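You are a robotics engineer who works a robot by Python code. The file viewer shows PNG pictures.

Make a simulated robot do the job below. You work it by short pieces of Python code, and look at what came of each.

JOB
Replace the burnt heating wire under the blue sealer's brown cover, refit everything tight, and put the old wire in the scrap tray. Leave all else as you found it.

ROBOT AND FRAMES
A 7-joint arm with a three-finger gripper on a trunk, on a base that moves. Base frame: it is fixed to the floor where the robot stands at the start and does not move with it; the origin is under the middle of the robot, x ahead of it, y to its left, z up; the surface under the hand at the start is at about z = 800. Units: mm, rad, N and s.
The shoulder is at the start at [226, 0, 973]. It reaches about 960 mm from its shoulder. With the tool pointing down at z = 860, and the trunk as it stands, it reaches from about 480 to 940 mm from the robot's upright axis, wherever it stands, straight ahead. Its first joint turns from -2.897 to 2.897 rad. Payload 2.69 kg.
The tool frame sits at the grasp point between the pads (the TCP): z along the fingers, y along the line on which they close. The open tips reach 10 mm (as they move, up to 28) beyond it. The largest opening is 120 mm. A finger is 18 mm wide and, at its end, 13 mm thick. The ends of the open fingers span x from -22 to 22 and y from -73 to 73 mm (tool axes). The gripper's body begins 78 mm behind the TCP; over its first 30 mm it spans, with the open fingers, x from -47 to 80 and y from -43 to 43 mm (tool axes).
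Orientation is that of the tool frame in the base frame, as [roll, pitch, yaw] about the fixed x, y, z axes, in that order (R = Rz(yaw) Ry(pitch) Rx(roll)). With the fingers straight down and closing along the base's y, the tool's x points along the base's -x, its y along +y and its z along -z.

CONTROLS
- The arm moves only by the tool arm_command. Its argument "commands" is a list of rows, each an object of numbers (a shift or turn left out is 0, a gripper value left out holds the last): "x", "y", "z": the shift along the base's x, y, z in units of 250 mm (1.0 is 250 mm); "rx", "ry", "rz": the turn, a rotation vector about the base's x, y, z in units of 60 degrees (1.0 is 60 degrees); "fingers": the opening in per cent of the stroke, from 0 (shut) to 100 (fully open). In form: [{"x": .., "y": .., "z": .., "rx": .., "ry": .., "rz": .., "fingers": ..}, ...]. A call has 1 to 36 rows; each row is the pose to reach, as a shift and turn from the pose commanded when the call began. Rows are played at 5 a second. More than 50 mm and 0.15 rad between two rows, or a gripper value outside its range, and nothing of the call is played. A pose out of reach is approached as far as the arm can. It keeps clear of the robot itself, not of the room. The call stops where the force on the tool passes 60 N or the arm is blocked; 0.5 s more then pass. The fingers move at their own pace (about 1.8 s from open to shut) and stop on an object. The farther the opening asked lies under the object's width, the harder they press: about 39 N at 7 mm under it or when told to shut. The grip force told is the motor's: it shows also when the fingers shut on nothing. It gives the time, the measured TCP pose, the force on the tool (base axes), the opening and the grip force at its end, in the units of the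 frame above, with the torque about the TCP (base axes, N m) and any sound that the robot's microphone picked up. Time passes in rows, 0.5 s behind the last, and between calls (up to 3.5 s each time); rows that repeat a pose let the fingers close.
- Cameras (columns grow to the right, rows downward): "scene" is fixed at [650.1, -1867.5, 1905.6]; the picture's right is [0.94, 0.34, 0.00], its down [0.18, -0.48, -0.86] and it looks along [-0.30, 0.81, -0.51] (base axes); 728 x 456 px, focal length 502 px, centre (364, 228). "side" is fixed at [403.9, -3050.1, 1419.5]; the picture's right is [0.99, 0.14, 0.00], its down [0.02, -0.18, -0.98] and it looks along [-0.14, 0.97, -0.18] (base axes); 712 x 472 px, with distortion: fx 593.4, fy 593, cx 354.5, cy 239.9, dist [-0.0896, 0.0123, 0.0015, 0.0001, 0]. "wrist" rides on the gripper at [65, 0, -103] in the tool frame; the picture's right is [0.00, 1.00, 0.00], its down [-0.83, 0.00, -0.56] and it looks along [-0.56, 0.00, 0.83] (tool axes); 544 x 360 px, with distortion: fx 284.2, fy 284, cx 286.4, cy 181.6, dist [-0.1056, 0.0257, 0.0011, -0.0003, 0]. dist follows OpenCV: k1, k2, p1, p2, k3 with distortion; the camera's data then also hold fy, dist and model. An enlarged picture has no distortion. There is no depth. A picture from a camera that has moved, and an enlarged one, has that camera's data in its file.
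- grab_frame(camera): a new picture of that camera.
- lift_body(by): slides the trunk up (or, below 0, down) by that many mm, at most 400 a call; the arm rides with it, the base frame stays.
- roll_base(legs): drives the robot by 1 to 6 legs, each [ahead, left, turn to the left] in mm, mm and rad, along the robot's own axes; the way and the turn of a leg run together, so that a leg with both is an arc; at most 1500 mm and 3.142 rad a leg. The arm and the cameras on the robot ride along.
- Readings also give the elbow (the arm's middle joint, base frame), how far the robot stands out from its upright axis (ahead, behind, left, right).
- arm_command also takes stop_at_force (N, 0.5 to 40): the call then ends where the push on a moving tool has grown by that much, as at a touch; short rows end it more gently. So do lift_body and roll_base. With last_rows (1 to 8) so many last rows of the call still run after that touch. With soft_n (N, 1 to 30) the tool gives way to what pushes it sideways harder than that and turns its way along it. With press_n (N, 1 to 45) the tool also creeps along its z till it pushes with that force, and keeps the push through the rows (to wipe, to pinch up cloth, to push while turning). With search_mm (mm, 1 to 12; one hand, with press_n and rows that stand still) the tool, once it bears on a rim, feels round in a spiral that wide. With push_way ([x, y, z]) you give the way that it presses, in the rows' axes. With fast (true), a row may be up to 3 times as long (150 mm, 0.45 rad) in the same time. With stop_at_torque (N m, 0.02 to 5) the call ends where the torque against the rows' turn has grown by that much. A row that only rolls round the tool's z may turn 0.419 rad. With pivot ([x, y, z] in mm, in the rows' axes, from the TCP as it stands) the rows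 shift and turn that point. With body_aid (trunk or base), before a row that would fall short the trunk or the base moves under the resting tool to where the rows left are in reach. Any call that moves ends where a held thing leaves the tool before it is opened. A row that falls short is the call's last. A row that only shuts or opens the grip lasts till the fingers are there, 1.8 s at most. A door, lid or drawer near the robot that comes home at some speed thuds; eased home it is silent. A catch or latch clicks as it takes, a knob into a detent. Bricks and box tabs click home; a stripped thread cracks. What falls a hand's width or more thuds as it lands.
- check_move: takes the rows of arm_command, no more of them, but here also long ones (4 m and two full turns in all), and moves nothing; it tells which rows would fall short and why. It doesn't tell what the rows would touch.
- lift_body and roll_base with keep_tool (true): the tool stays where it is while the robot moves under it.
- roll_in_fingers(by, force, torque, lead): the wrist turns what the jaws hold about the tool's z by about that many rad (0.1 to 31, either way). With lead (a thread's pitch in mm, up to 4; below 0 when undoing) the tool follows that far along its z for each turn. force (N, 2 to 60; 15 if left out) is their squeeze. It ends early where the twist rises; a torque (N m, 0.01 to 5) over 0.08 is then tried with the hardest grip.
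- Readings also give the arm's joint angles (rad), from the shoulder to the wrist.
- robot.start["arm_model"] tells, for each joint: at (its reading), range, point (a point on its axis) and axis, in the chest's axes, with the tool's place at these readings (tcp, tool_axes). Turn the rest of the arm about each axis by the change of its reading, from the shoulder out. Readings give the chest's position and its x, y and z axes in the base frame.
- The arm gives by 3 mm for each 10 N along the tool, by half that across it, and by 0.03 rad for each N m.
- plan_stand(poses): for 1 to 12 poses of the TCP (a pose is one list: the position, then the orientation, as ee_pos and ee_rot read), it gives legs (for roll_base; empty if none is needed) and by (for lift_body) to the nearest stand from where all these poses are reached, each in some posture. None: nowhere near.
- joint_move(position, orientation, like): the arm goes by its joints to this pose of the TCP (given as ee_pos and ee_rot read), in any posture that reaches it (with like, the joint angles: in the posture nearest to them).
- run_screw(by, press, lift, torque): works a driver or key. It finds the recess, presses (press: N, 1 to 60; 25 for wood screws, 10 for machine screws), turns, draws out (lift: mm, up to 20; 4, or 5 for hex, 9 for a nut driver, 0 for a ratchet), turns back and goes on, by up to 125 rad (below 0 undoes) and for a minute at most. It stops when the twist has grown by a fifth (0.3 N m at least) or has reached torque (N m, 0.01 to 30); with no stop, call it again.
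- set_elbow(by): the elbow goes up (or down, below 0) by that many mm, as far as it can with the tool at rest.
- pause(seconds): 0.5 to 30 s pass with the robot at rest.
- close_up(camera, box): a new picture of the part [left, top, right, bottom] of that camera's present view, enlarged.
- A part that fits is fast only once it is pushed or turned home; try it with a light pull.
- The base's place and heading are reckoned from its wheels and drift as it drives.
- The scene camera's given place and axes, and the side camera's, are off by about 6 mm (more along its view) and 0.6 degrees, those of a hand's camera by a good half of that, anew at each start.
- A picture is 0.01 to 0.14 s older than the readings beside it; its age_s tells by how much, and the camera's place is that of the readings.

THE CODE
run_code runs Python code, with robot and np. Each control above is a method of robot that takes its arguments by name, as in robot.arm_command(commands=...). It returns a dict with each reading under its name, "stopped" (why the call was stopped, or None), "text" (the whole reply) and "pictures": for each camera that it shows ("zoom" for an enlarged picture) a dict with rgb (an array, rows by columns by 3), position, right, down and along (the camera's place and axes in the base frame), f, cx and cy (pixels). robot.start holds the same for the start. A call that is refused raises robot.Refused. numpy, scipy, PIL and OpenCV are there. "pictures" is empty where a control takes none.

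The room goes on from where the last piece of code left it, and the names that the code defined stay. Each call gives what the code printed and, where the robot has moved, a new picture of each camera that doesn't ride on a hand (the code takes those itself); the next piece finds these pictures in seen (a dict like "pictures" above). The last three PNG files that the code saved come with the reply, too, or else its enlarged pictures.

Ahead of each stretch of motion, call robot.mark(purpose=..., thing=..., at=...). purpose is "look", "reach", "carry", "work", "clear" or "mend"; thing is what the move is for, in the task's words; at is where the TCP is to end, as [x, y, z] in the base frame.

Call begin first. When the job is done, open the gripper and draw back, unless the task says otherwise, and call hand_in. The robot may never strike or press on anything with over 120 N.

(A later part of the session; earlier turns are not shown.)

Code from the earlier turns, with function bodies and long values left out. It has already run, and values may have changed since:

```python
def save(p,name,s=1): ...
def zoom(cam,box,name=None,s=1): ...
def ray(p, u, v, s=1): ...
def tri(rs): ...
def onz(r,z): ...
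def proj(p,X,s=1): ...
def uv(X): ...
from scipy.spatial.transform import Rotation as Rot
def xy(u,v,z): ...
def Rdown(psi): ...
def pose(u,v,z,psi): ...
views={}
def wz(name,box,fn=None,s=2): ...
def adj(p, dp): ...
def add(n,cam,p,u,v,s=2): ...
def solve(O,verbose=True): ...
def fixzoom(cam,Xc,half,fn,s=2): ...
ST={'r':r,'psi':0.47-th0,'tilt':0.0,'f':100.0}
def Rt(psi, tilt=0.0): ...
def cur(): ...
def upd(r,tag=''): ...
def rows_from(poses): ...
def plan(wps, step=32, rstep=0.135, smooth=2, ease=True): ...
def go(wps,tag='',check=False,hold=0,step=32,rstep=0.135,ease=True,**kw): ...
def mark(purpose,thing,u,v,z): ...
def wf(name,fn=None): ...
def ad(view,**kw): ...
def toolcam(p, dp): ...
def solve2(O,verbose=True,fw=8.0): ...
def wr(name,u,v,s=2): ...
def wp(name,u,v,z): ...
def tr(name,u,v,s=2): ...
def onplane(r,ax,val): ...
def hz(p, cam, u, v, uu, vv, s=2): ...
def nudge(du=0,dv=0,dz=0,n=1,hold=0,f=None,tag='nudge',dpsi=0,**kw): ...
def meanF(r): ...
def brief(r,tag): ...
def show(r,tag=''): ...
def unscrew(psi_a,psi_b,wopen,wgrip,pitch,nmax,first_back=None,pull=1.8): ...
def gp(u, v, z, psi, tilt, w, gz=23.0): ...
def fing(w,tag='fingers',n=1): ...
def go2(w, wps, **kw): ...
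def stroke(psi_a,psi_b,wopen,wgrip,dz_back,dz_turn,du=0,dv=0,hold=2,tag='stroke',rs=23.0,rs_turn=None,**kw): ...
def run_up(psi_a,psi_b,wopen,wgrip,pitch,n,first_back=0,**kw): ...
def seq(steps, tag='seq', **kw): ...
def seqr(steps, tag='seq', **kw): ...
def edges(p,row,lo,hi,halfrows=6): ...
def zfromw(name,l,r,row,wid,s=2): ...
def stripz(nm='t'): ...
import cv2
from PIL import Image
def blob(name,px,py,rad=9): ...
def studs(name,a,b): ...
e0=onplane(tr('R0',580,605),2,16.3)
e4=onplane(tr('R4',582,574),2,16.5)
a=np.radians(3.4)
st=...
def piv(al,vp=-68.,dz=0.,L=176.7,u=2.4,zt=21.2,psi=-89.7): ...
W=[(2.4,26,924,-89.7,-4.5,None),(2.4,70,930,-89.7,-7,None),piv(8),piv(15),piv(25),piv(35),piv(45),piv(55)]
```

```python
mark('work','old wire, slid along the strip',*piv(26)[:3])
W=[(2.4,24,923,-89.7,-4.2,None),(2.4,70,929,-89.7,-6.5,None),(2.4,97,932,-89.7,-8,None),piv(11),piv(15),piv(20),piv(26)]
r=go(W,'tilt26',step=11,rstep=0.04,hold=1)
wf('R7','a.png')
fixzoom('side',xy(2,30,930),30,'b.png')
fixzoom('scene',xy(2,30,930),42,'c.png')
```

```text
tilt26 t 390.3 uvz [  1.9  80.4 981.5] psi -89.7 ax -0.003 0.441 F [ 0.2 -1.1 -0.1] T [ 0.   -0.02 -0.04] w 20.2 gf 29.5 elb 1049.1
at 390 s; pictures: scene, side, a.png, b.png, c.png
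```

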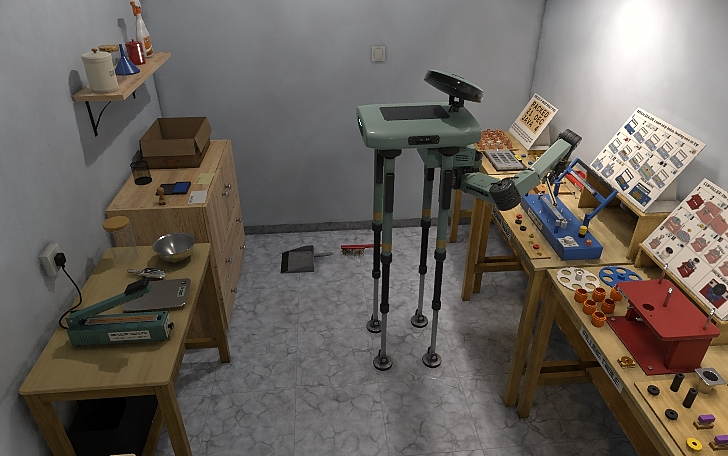

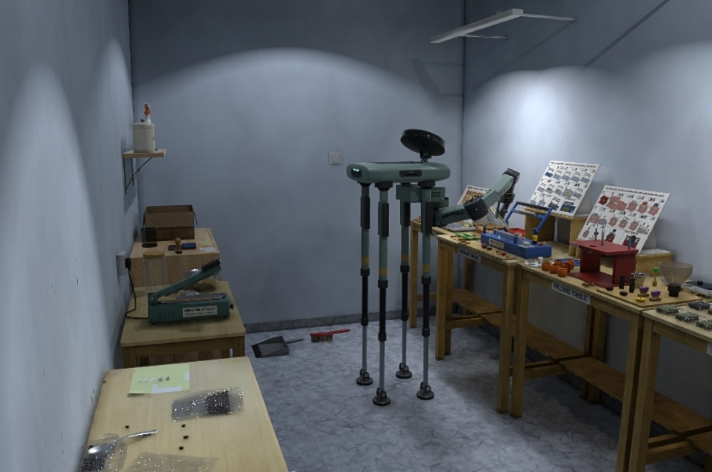

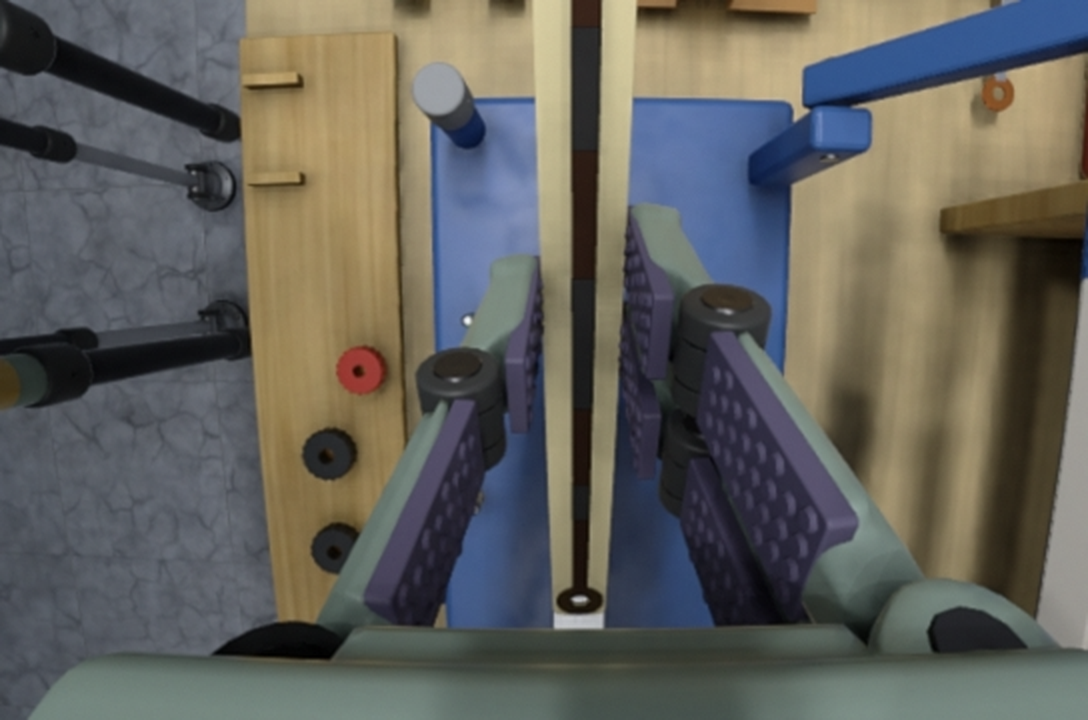

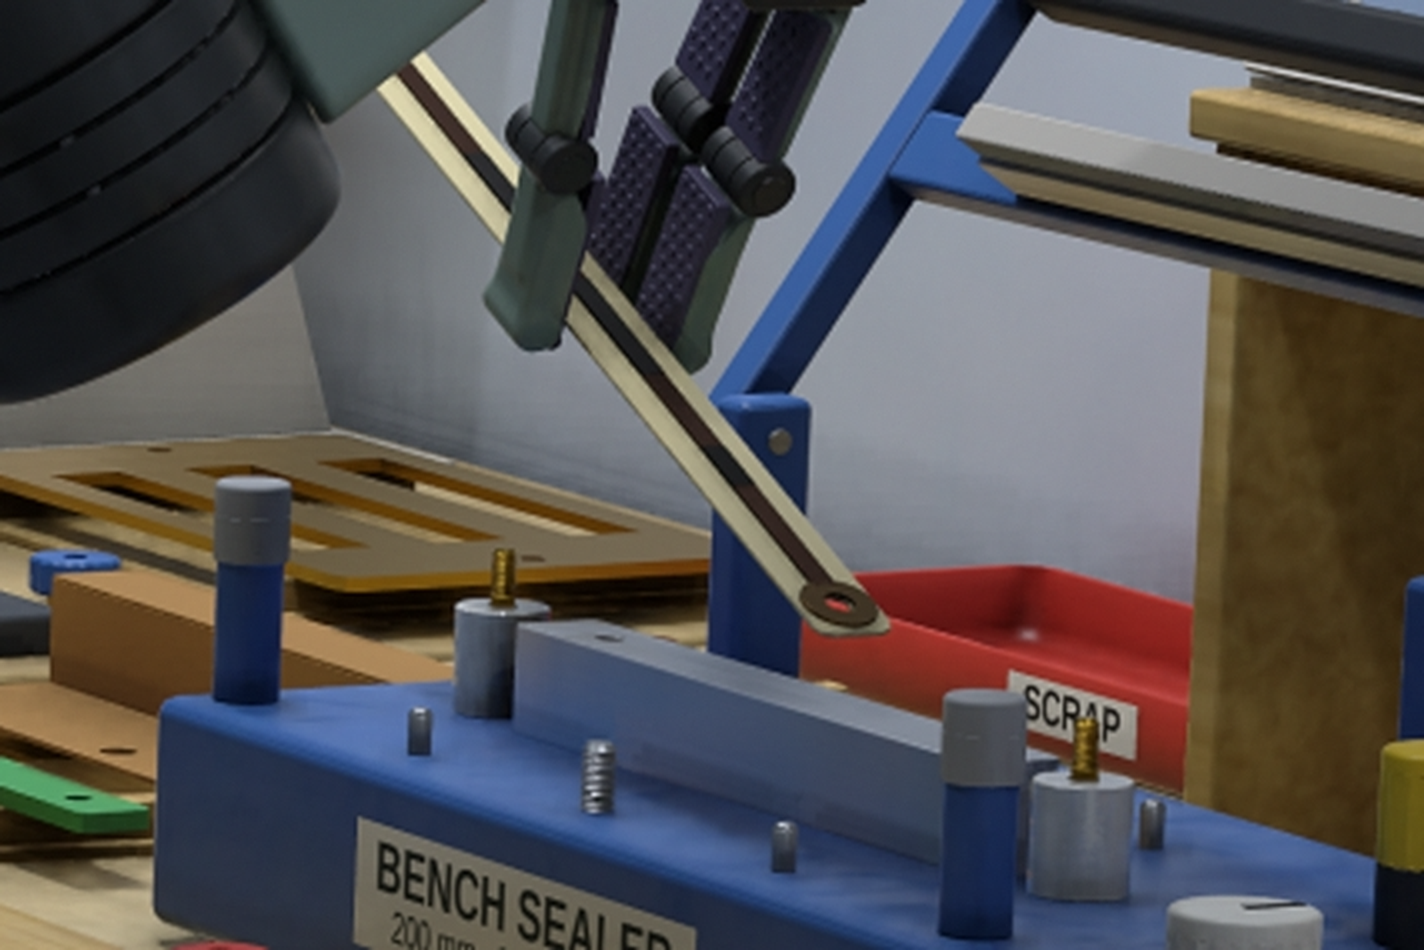

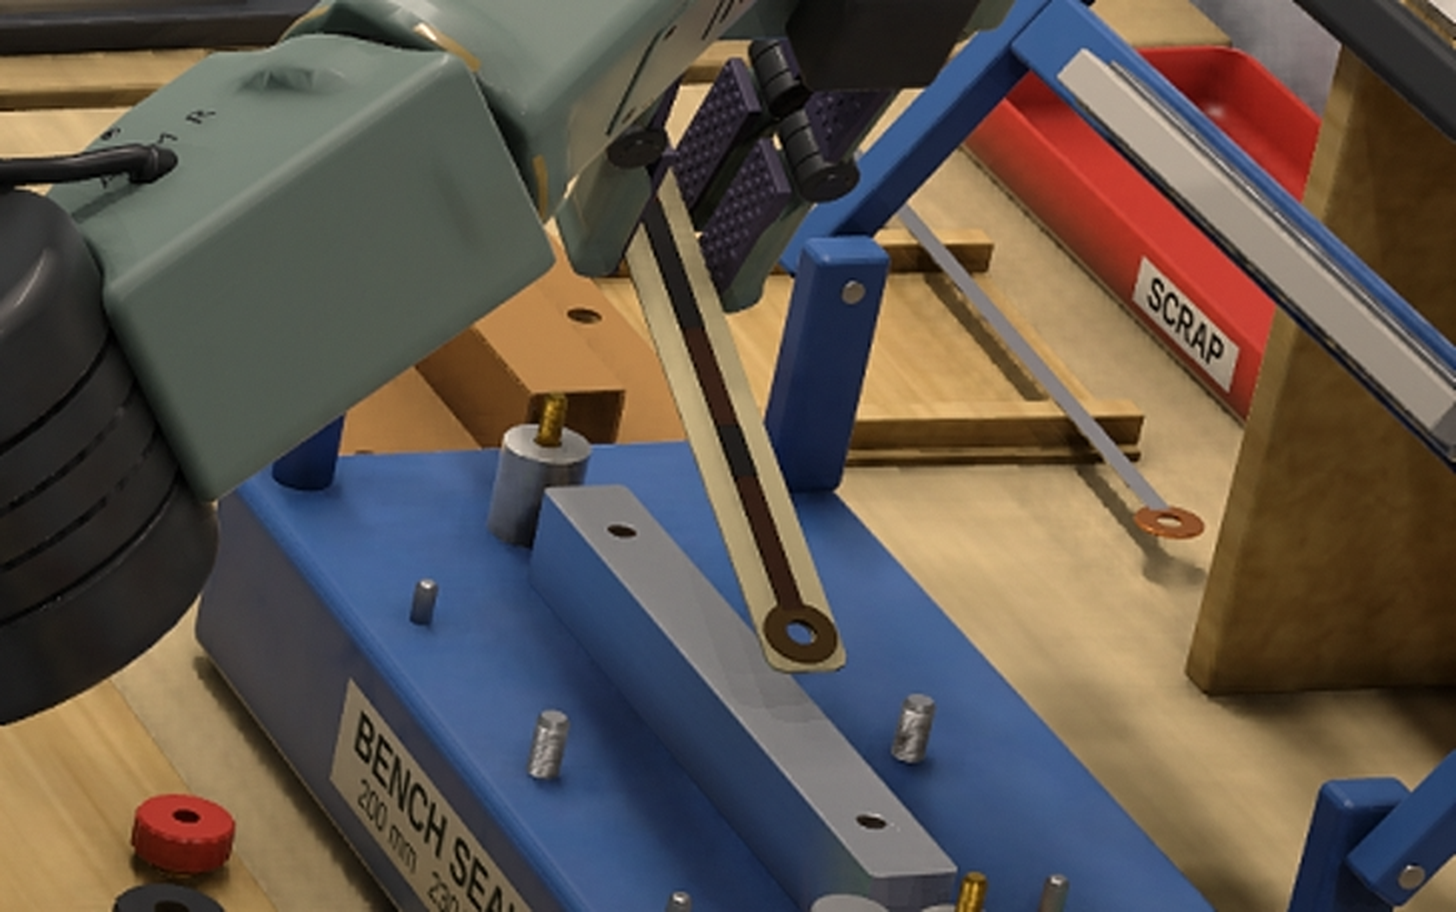

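```python
def pivrows(a0,a1,n,hold=0):
    p0=np.array(piv(a0)[:3]);st=[]
    for k in range(1,n+1):
        al=a0+(a1-a0)*k/n;d=np.array(piv(al)[:3])-p0
        st.append((d[0],d[1],d[2],np.radians(al-a0),0,0,None))
    return st+[st[-1]]*hold
r=seqr(pivrows(26,33.5,6,1),'tilt33');ST['tilt']=-np.radians(33.5)
wf('R8','a.png')
fixzoom('side',xy(2,0,920),30,'b.png')
fixzoom('scene',xy(2,0,920),42,'c.png')
```

```text
tilt33 t 391.8 uvz [   1.1   65.7 1000.7] psi -89.7 ax -0.005 0.556 F [-0.3  0.1 -0.5] T [ 0.   -0.02  0.  ] w 20.2 gf 30.9 elb 1031.4
at 392 s; pictures: scene, side, a.png, b.png, c.png
```

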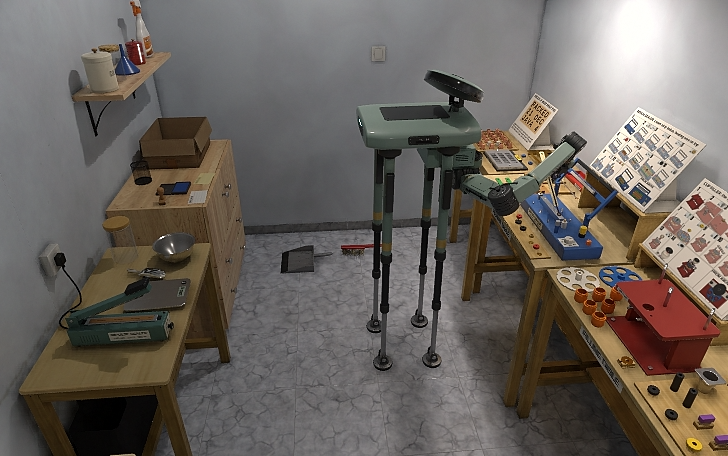

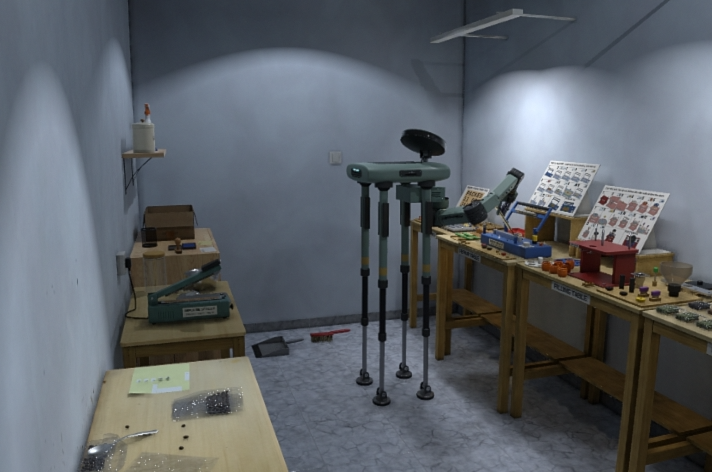

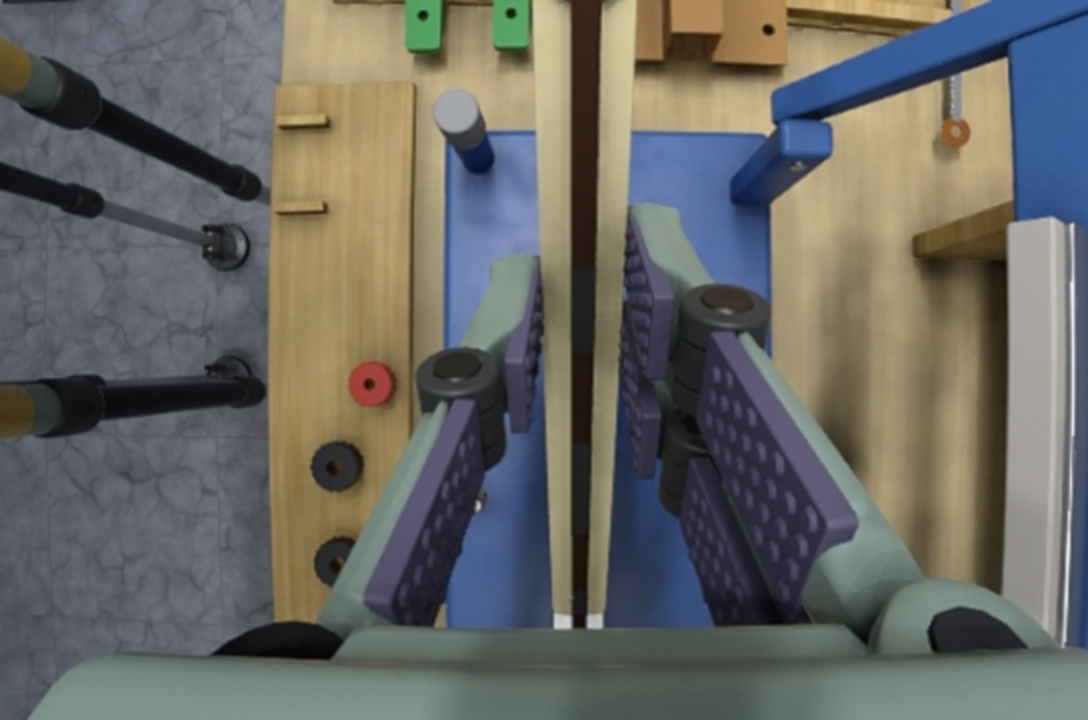

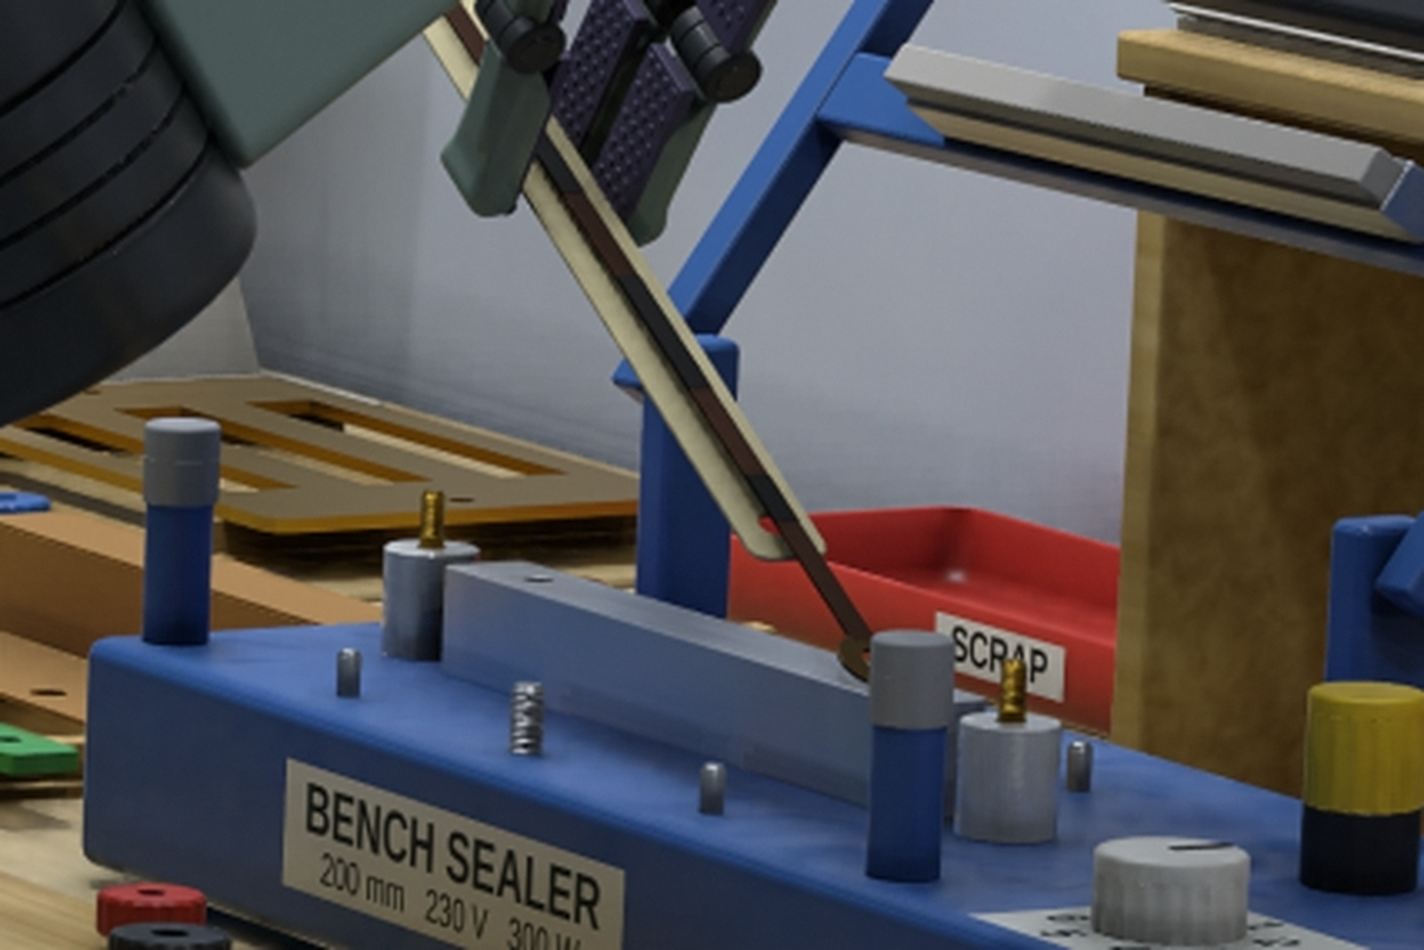

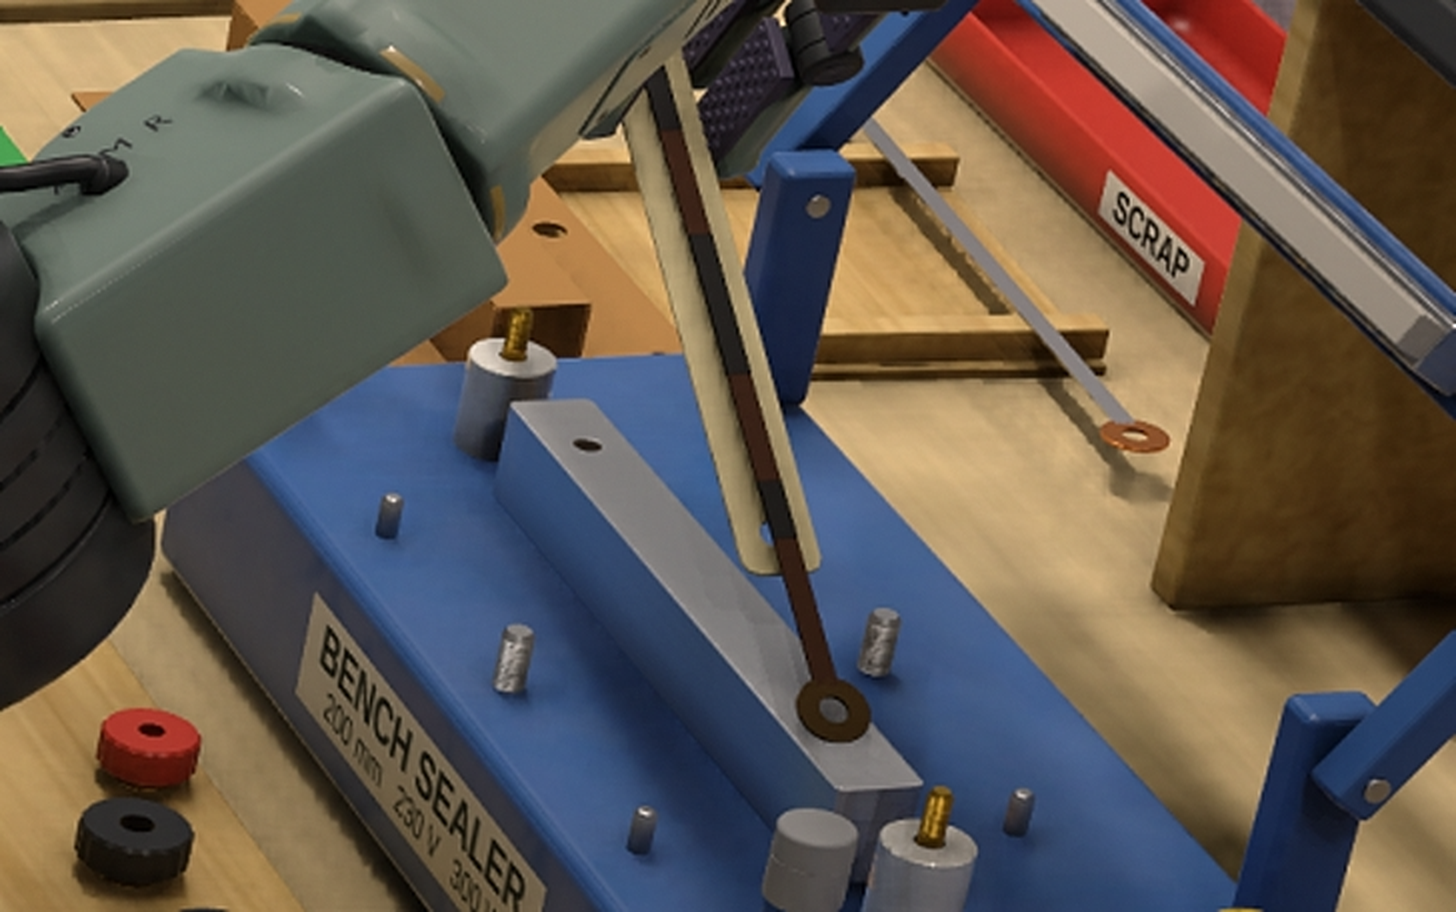

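```python
for y0,y6 in ((25,26),(152,152),(279,278),(411,409)):
    a_=onplane(tr('R0',586,y0),2,18.8);b_=onplane(tr('R6',585,y6),2,22.7);print(np.round(a_,2),np.round(b_,2),round(b_[0]-a_[0],2))
print(onplane(tr('R0',580,605),2,18.8),onplane(tr('R6',579,600),2,22.7))
mark('carry','strip back onto its studs',2.4,1,914)
W=[piv(28,dz=-0.5),piv(22,dz=0),piv(17,dz=5),piv(11,vp=-78,dz=17),(2.4,65,940,-89.7,-3.5,None),(2.4,25,932,-89.7,-0.5,None),(2.3,1,925.5,-89.7,0.3,None)]
go(W,check=True)
```

```text
[60.84  0.1  18.8 ] [60.52 -0.02 22.7 ] -0.32
[36.68  0.32 18.8 ] [35.77  0.18 22.7 ] -0.91
[ 7.19  0.62 18.8 ] [ 5.61  0.46 22.7 ] -1.58
[-32.63   1.07  18.8 ] [-35.02   0.88  22.7 ] -2.4
[-125.18   -0.     18.8 ] [-127.9    -0.34   22.7 ]
8 every row is in reach
at 392 s; pictures: scene, side
```

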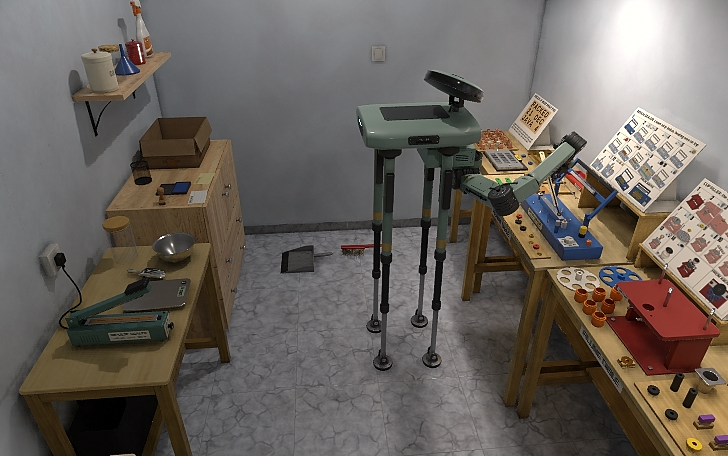

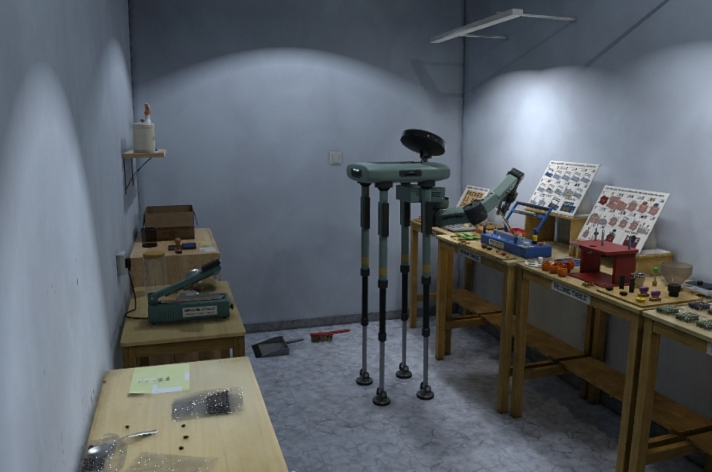

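```python
W=[piv(28,dz=-0.5),piv(22,dz=0),piv(17,dz=5),piv(11,vp=-78,dz=17),(2.4,65,940,-89.7,-3.5,None),(2.4,25,931,-89.7,-0.3,None),(2.4,-0.3,924.5,-89.8,0.2,None)]
p0,R0_=cur();print(uv(p0))
r=go(W,'level strip',step=16,rstep=0.06,hold=1)
wf('R9','a.png')
studs('R9',(424,258),(744,258))
fixzoom('side',xy(2,-10,890),24,'b.png')
fixzoom('scene',xy(2,-10,890),32,'c.png')
```

```text
[   1.15   65.7  1000.7 ]
level strip t 395.2 uvz [  1.1   0.6 923.7] psi -89.6 ax 0.004 -0.005 F [-0.5 -0.3  0.1] T [0.04 0.01 0.01] w 20.2 gf 30.1 elb 1092.4 
R9 [425.2 260.2  67.5] [744.4 261.2  59.2] mid [-1.85  1.02 50.88] yaw -0.16
at 395 s; pictures: scene, side, a.png, b.png, c.png
```

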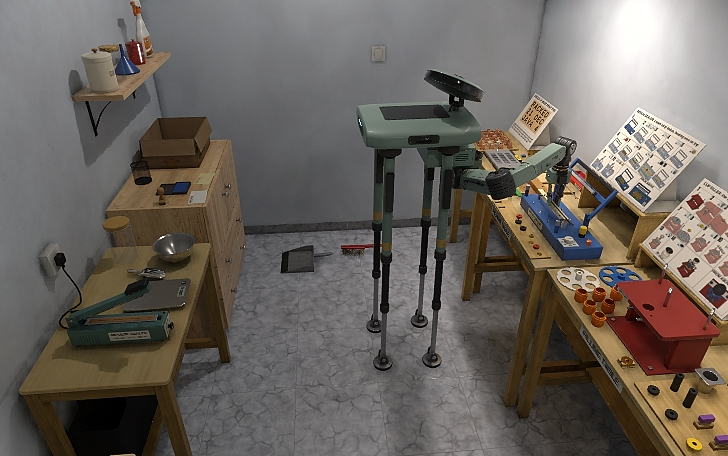

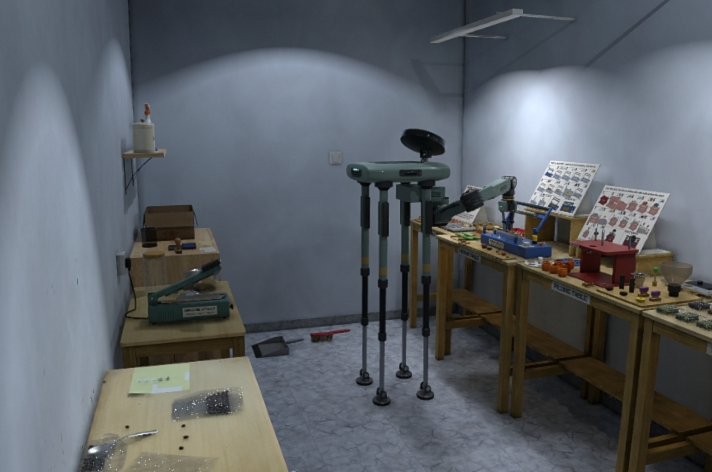

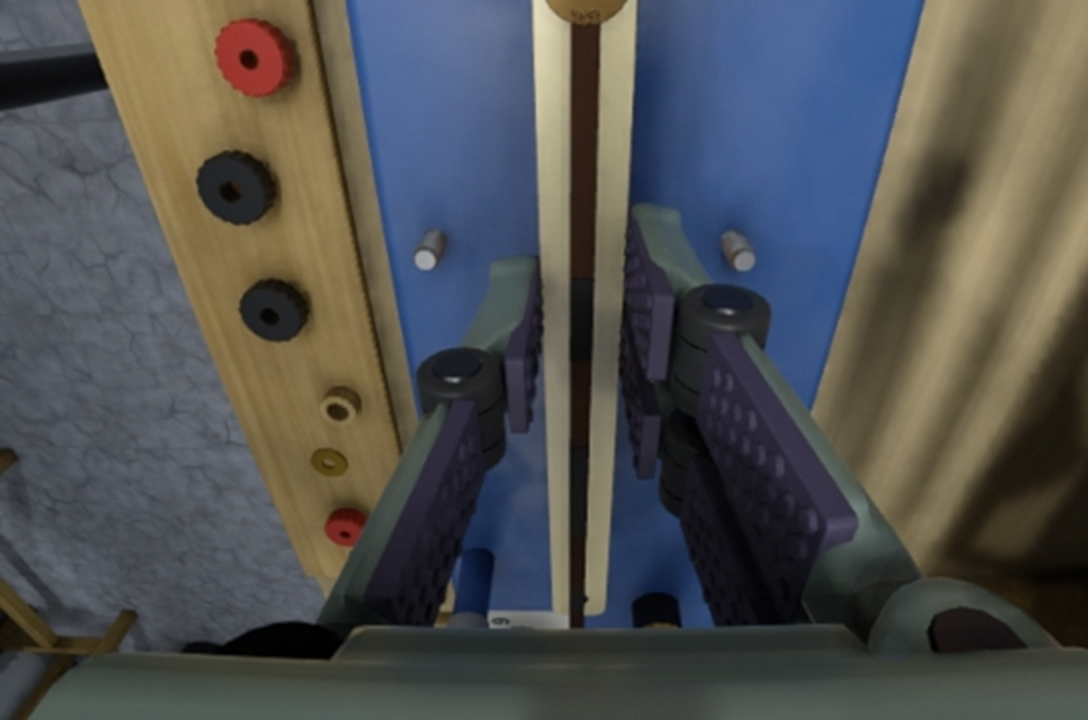

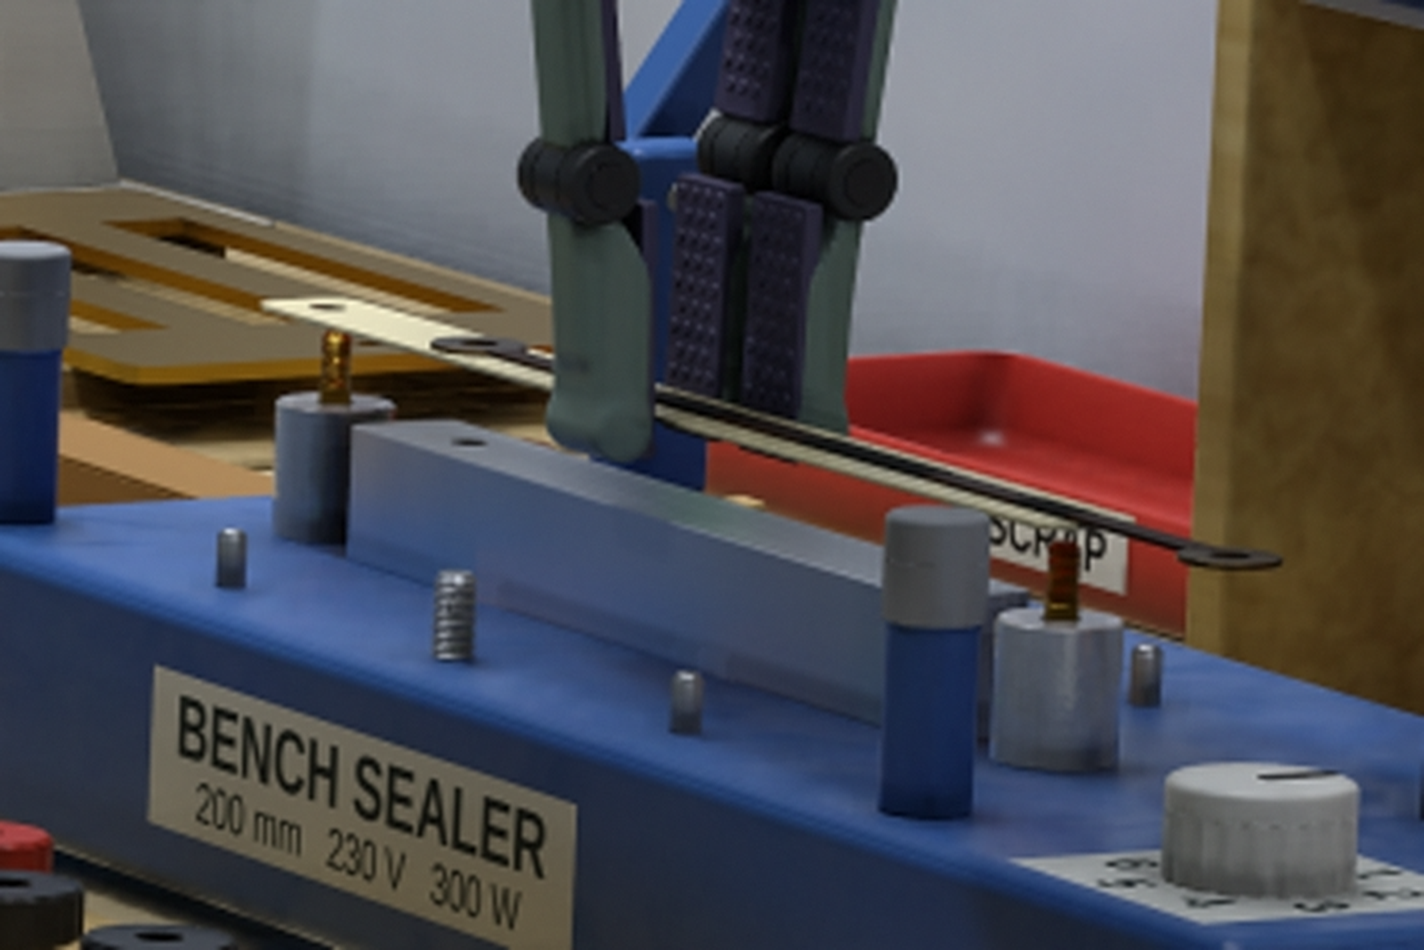

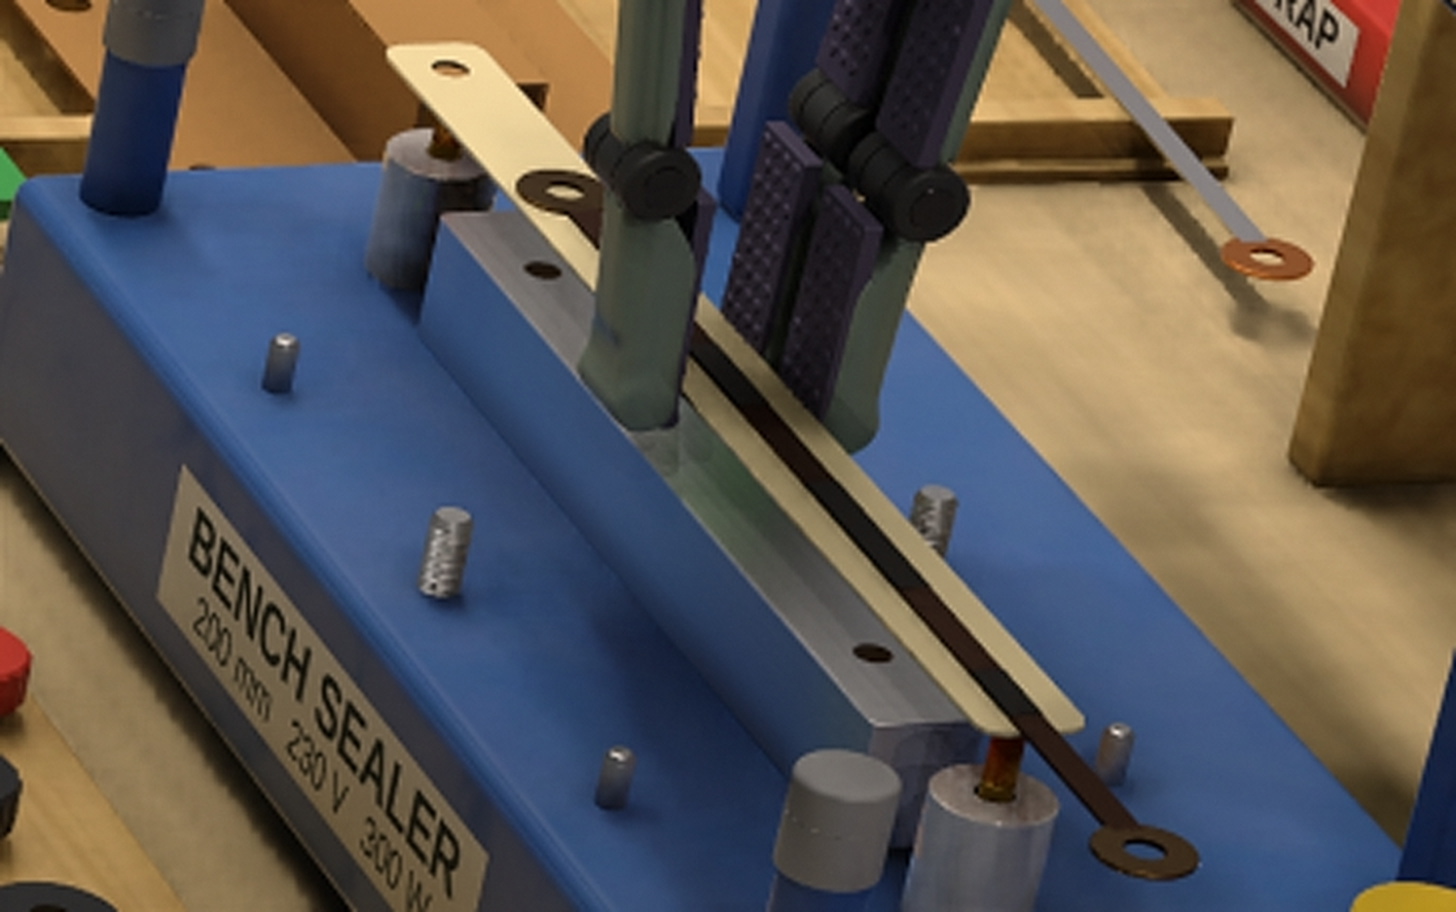

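```python
def crop(fn,box,k,out=None,gam=1.0):
    im=np.array(Image.open(fn))[box[1]:box[3],box[0]:box[2]]
    c=cv2.resize(im,None,fx=k,fy=k,interpolation=cv2.INTER_CUBIC)
    c=np.clip((c/255.)**gam*255,0,255).astype(np.uint8)
    if out: Image.fromarray(c).save(out)
    return c
A=crop('b.png',(240,280,420,420),4);B=crop('b.png',(980,490,1160,630),4)
C=crop('c.png',(360,25,540,185),4);D=crop('c.png',(920,660,1100,820),4)
Image.fromarray(np.vstack([np.hstack([A,B]),np.hstack([C,D])])).save('d.png')
# relative pose by feature tracking on the plank / deck
def track(n0,n1,pts,half=9):
    g0=cv2.cvtColor(views[n0]['rgb'],cv2.COLOR_RGB2GRAY);g1=cv2.cvtColor(views[n1]['rgb'],cv2.COLOR_RGB2GRAY)
    p=np.float32([[x/2-.5,y/2-.5] for x,y in pts]).reshape(-1,1,2)
    q,s,e=cv2.calcOpticalFlowPyrLK(g0,g1,p,None,winSize=(2*half+1,2*half+1),maxLevel=2)
    return (q.reshape(-1,2)+.5)*2
from scipy.optimize import least_squares
def relpose(n0,n1,pts,zs,q=None):
    q=track(n0,n1,pts) if q is None else q
    X=[onplane(tr(n0,*p),2,z) for p,z in zip(pts,zs)]
    rays=[tr(n1,*k) for k in q]
    def res(x):
        R=Rot.from_rotvec(x[3:]);o=[]
        for Xi,(oo,d) in zip(X,rays):
            Y=R.inv().apply(Xi-x[:3])-oo;d=d/np.linalg.norm(d);o+=list(np.cross(Y/np.linalg.norm(Y),d)*284)
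        return np.r_[o,x[3]*60,x[4]*60]
    s=least_squares(res,np.zeros(6));print(n0,'->',n1,'shift(tool)',np.round(s.x[:3],2),'rot deg',np.round(np.degrees(s.x[3:]),2),'rms',np.round(np.sqrt(np.mean(s.fun**2)),2));return s.x
pts=[(422,260),(746,258),(247,58),(228,190),(268,313),(338,411),(327,467),(343,535),(657,606),(475,560),(490,620)]
zs=[49,49,104,103,103,105,113,104,62,62,64]
relpose('R1','R3',pts,zs);relpose('R1','R9',pts,zs)
```

```text
R1 -> R3 shift(tool) [-0.91  0.74 -0.22] rot deg [0.02 0.01 0.02] rms 0.06
R1 -> R9 shift(tool) [ 0.89 -0.38 -3.54] rot deg [-0.23 -0.21 -0.18] rms 0.13
at 395 s; pictures: d.png
```

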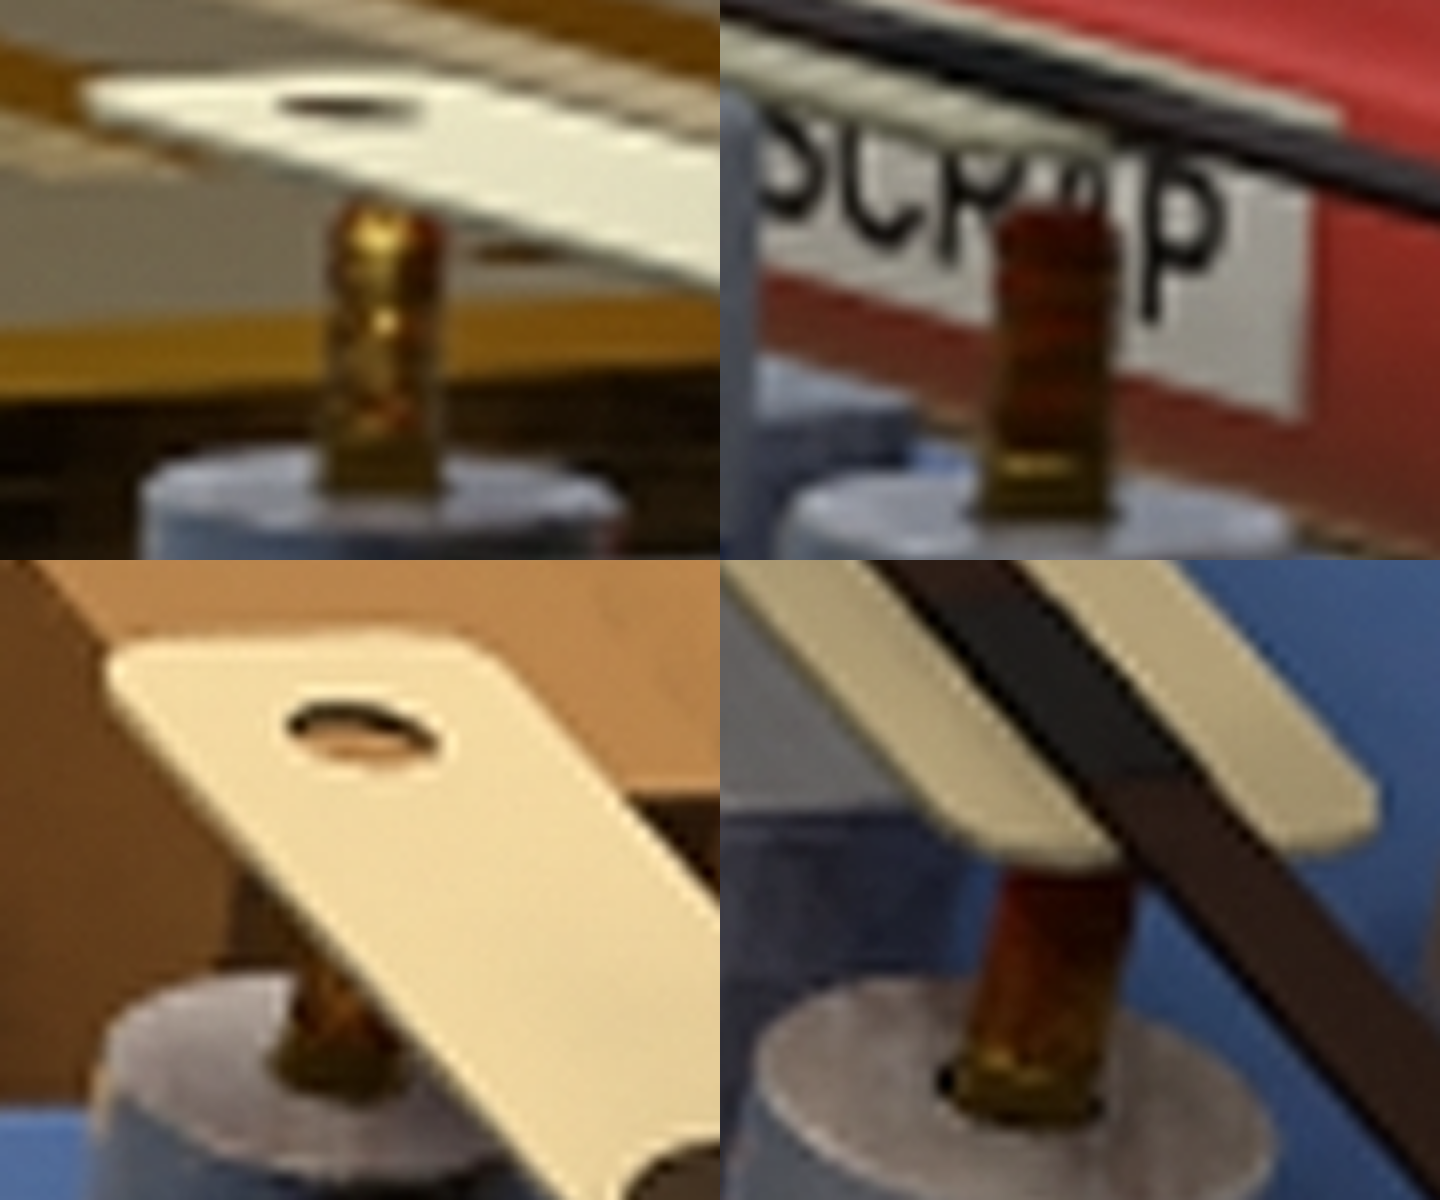

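```python
r=nudge(du=1.0,dv=-1.7,dz=-2.0,n=2,hold=1,dpsi=-0.22,tag='align strip')
wf('R10','a.png')
relpose('R1','R10',pts,zs)
fixzoom('side',xy(2,-10,890),24,'b.png')
fixzoom('scene',xy(2,-10,890),32,'c.png')
A=crop('b.png',(240,280,420,420),4);B=crop('b.png',(980,490,1160,630),4)
C=crop('c.png',(360,25,540,185),4);D=crop('c.png',(920,660,1100,820),4)
Image.fromarray(np.vstack([np.hstack([A,B]),np.hstack([C,D])])).save('d.png')
```

```text
align strip t 396.0 uvz [  3.5   0.  922.4] psi -89.6 ax 0.004 -0.005 F [1.  0.4 0.2] T [-0.01 -0.02 -0.02] w 20.2 gf 30.0 elb 1089.8 
R1 -> R10 shift(tool) [-0.07  2.54 -3.11] rot deg [ 0.02 -0.11 -0.64] rms 2.11
at 396 s; pictures: scene, side, b.png, c.png, d.png
```

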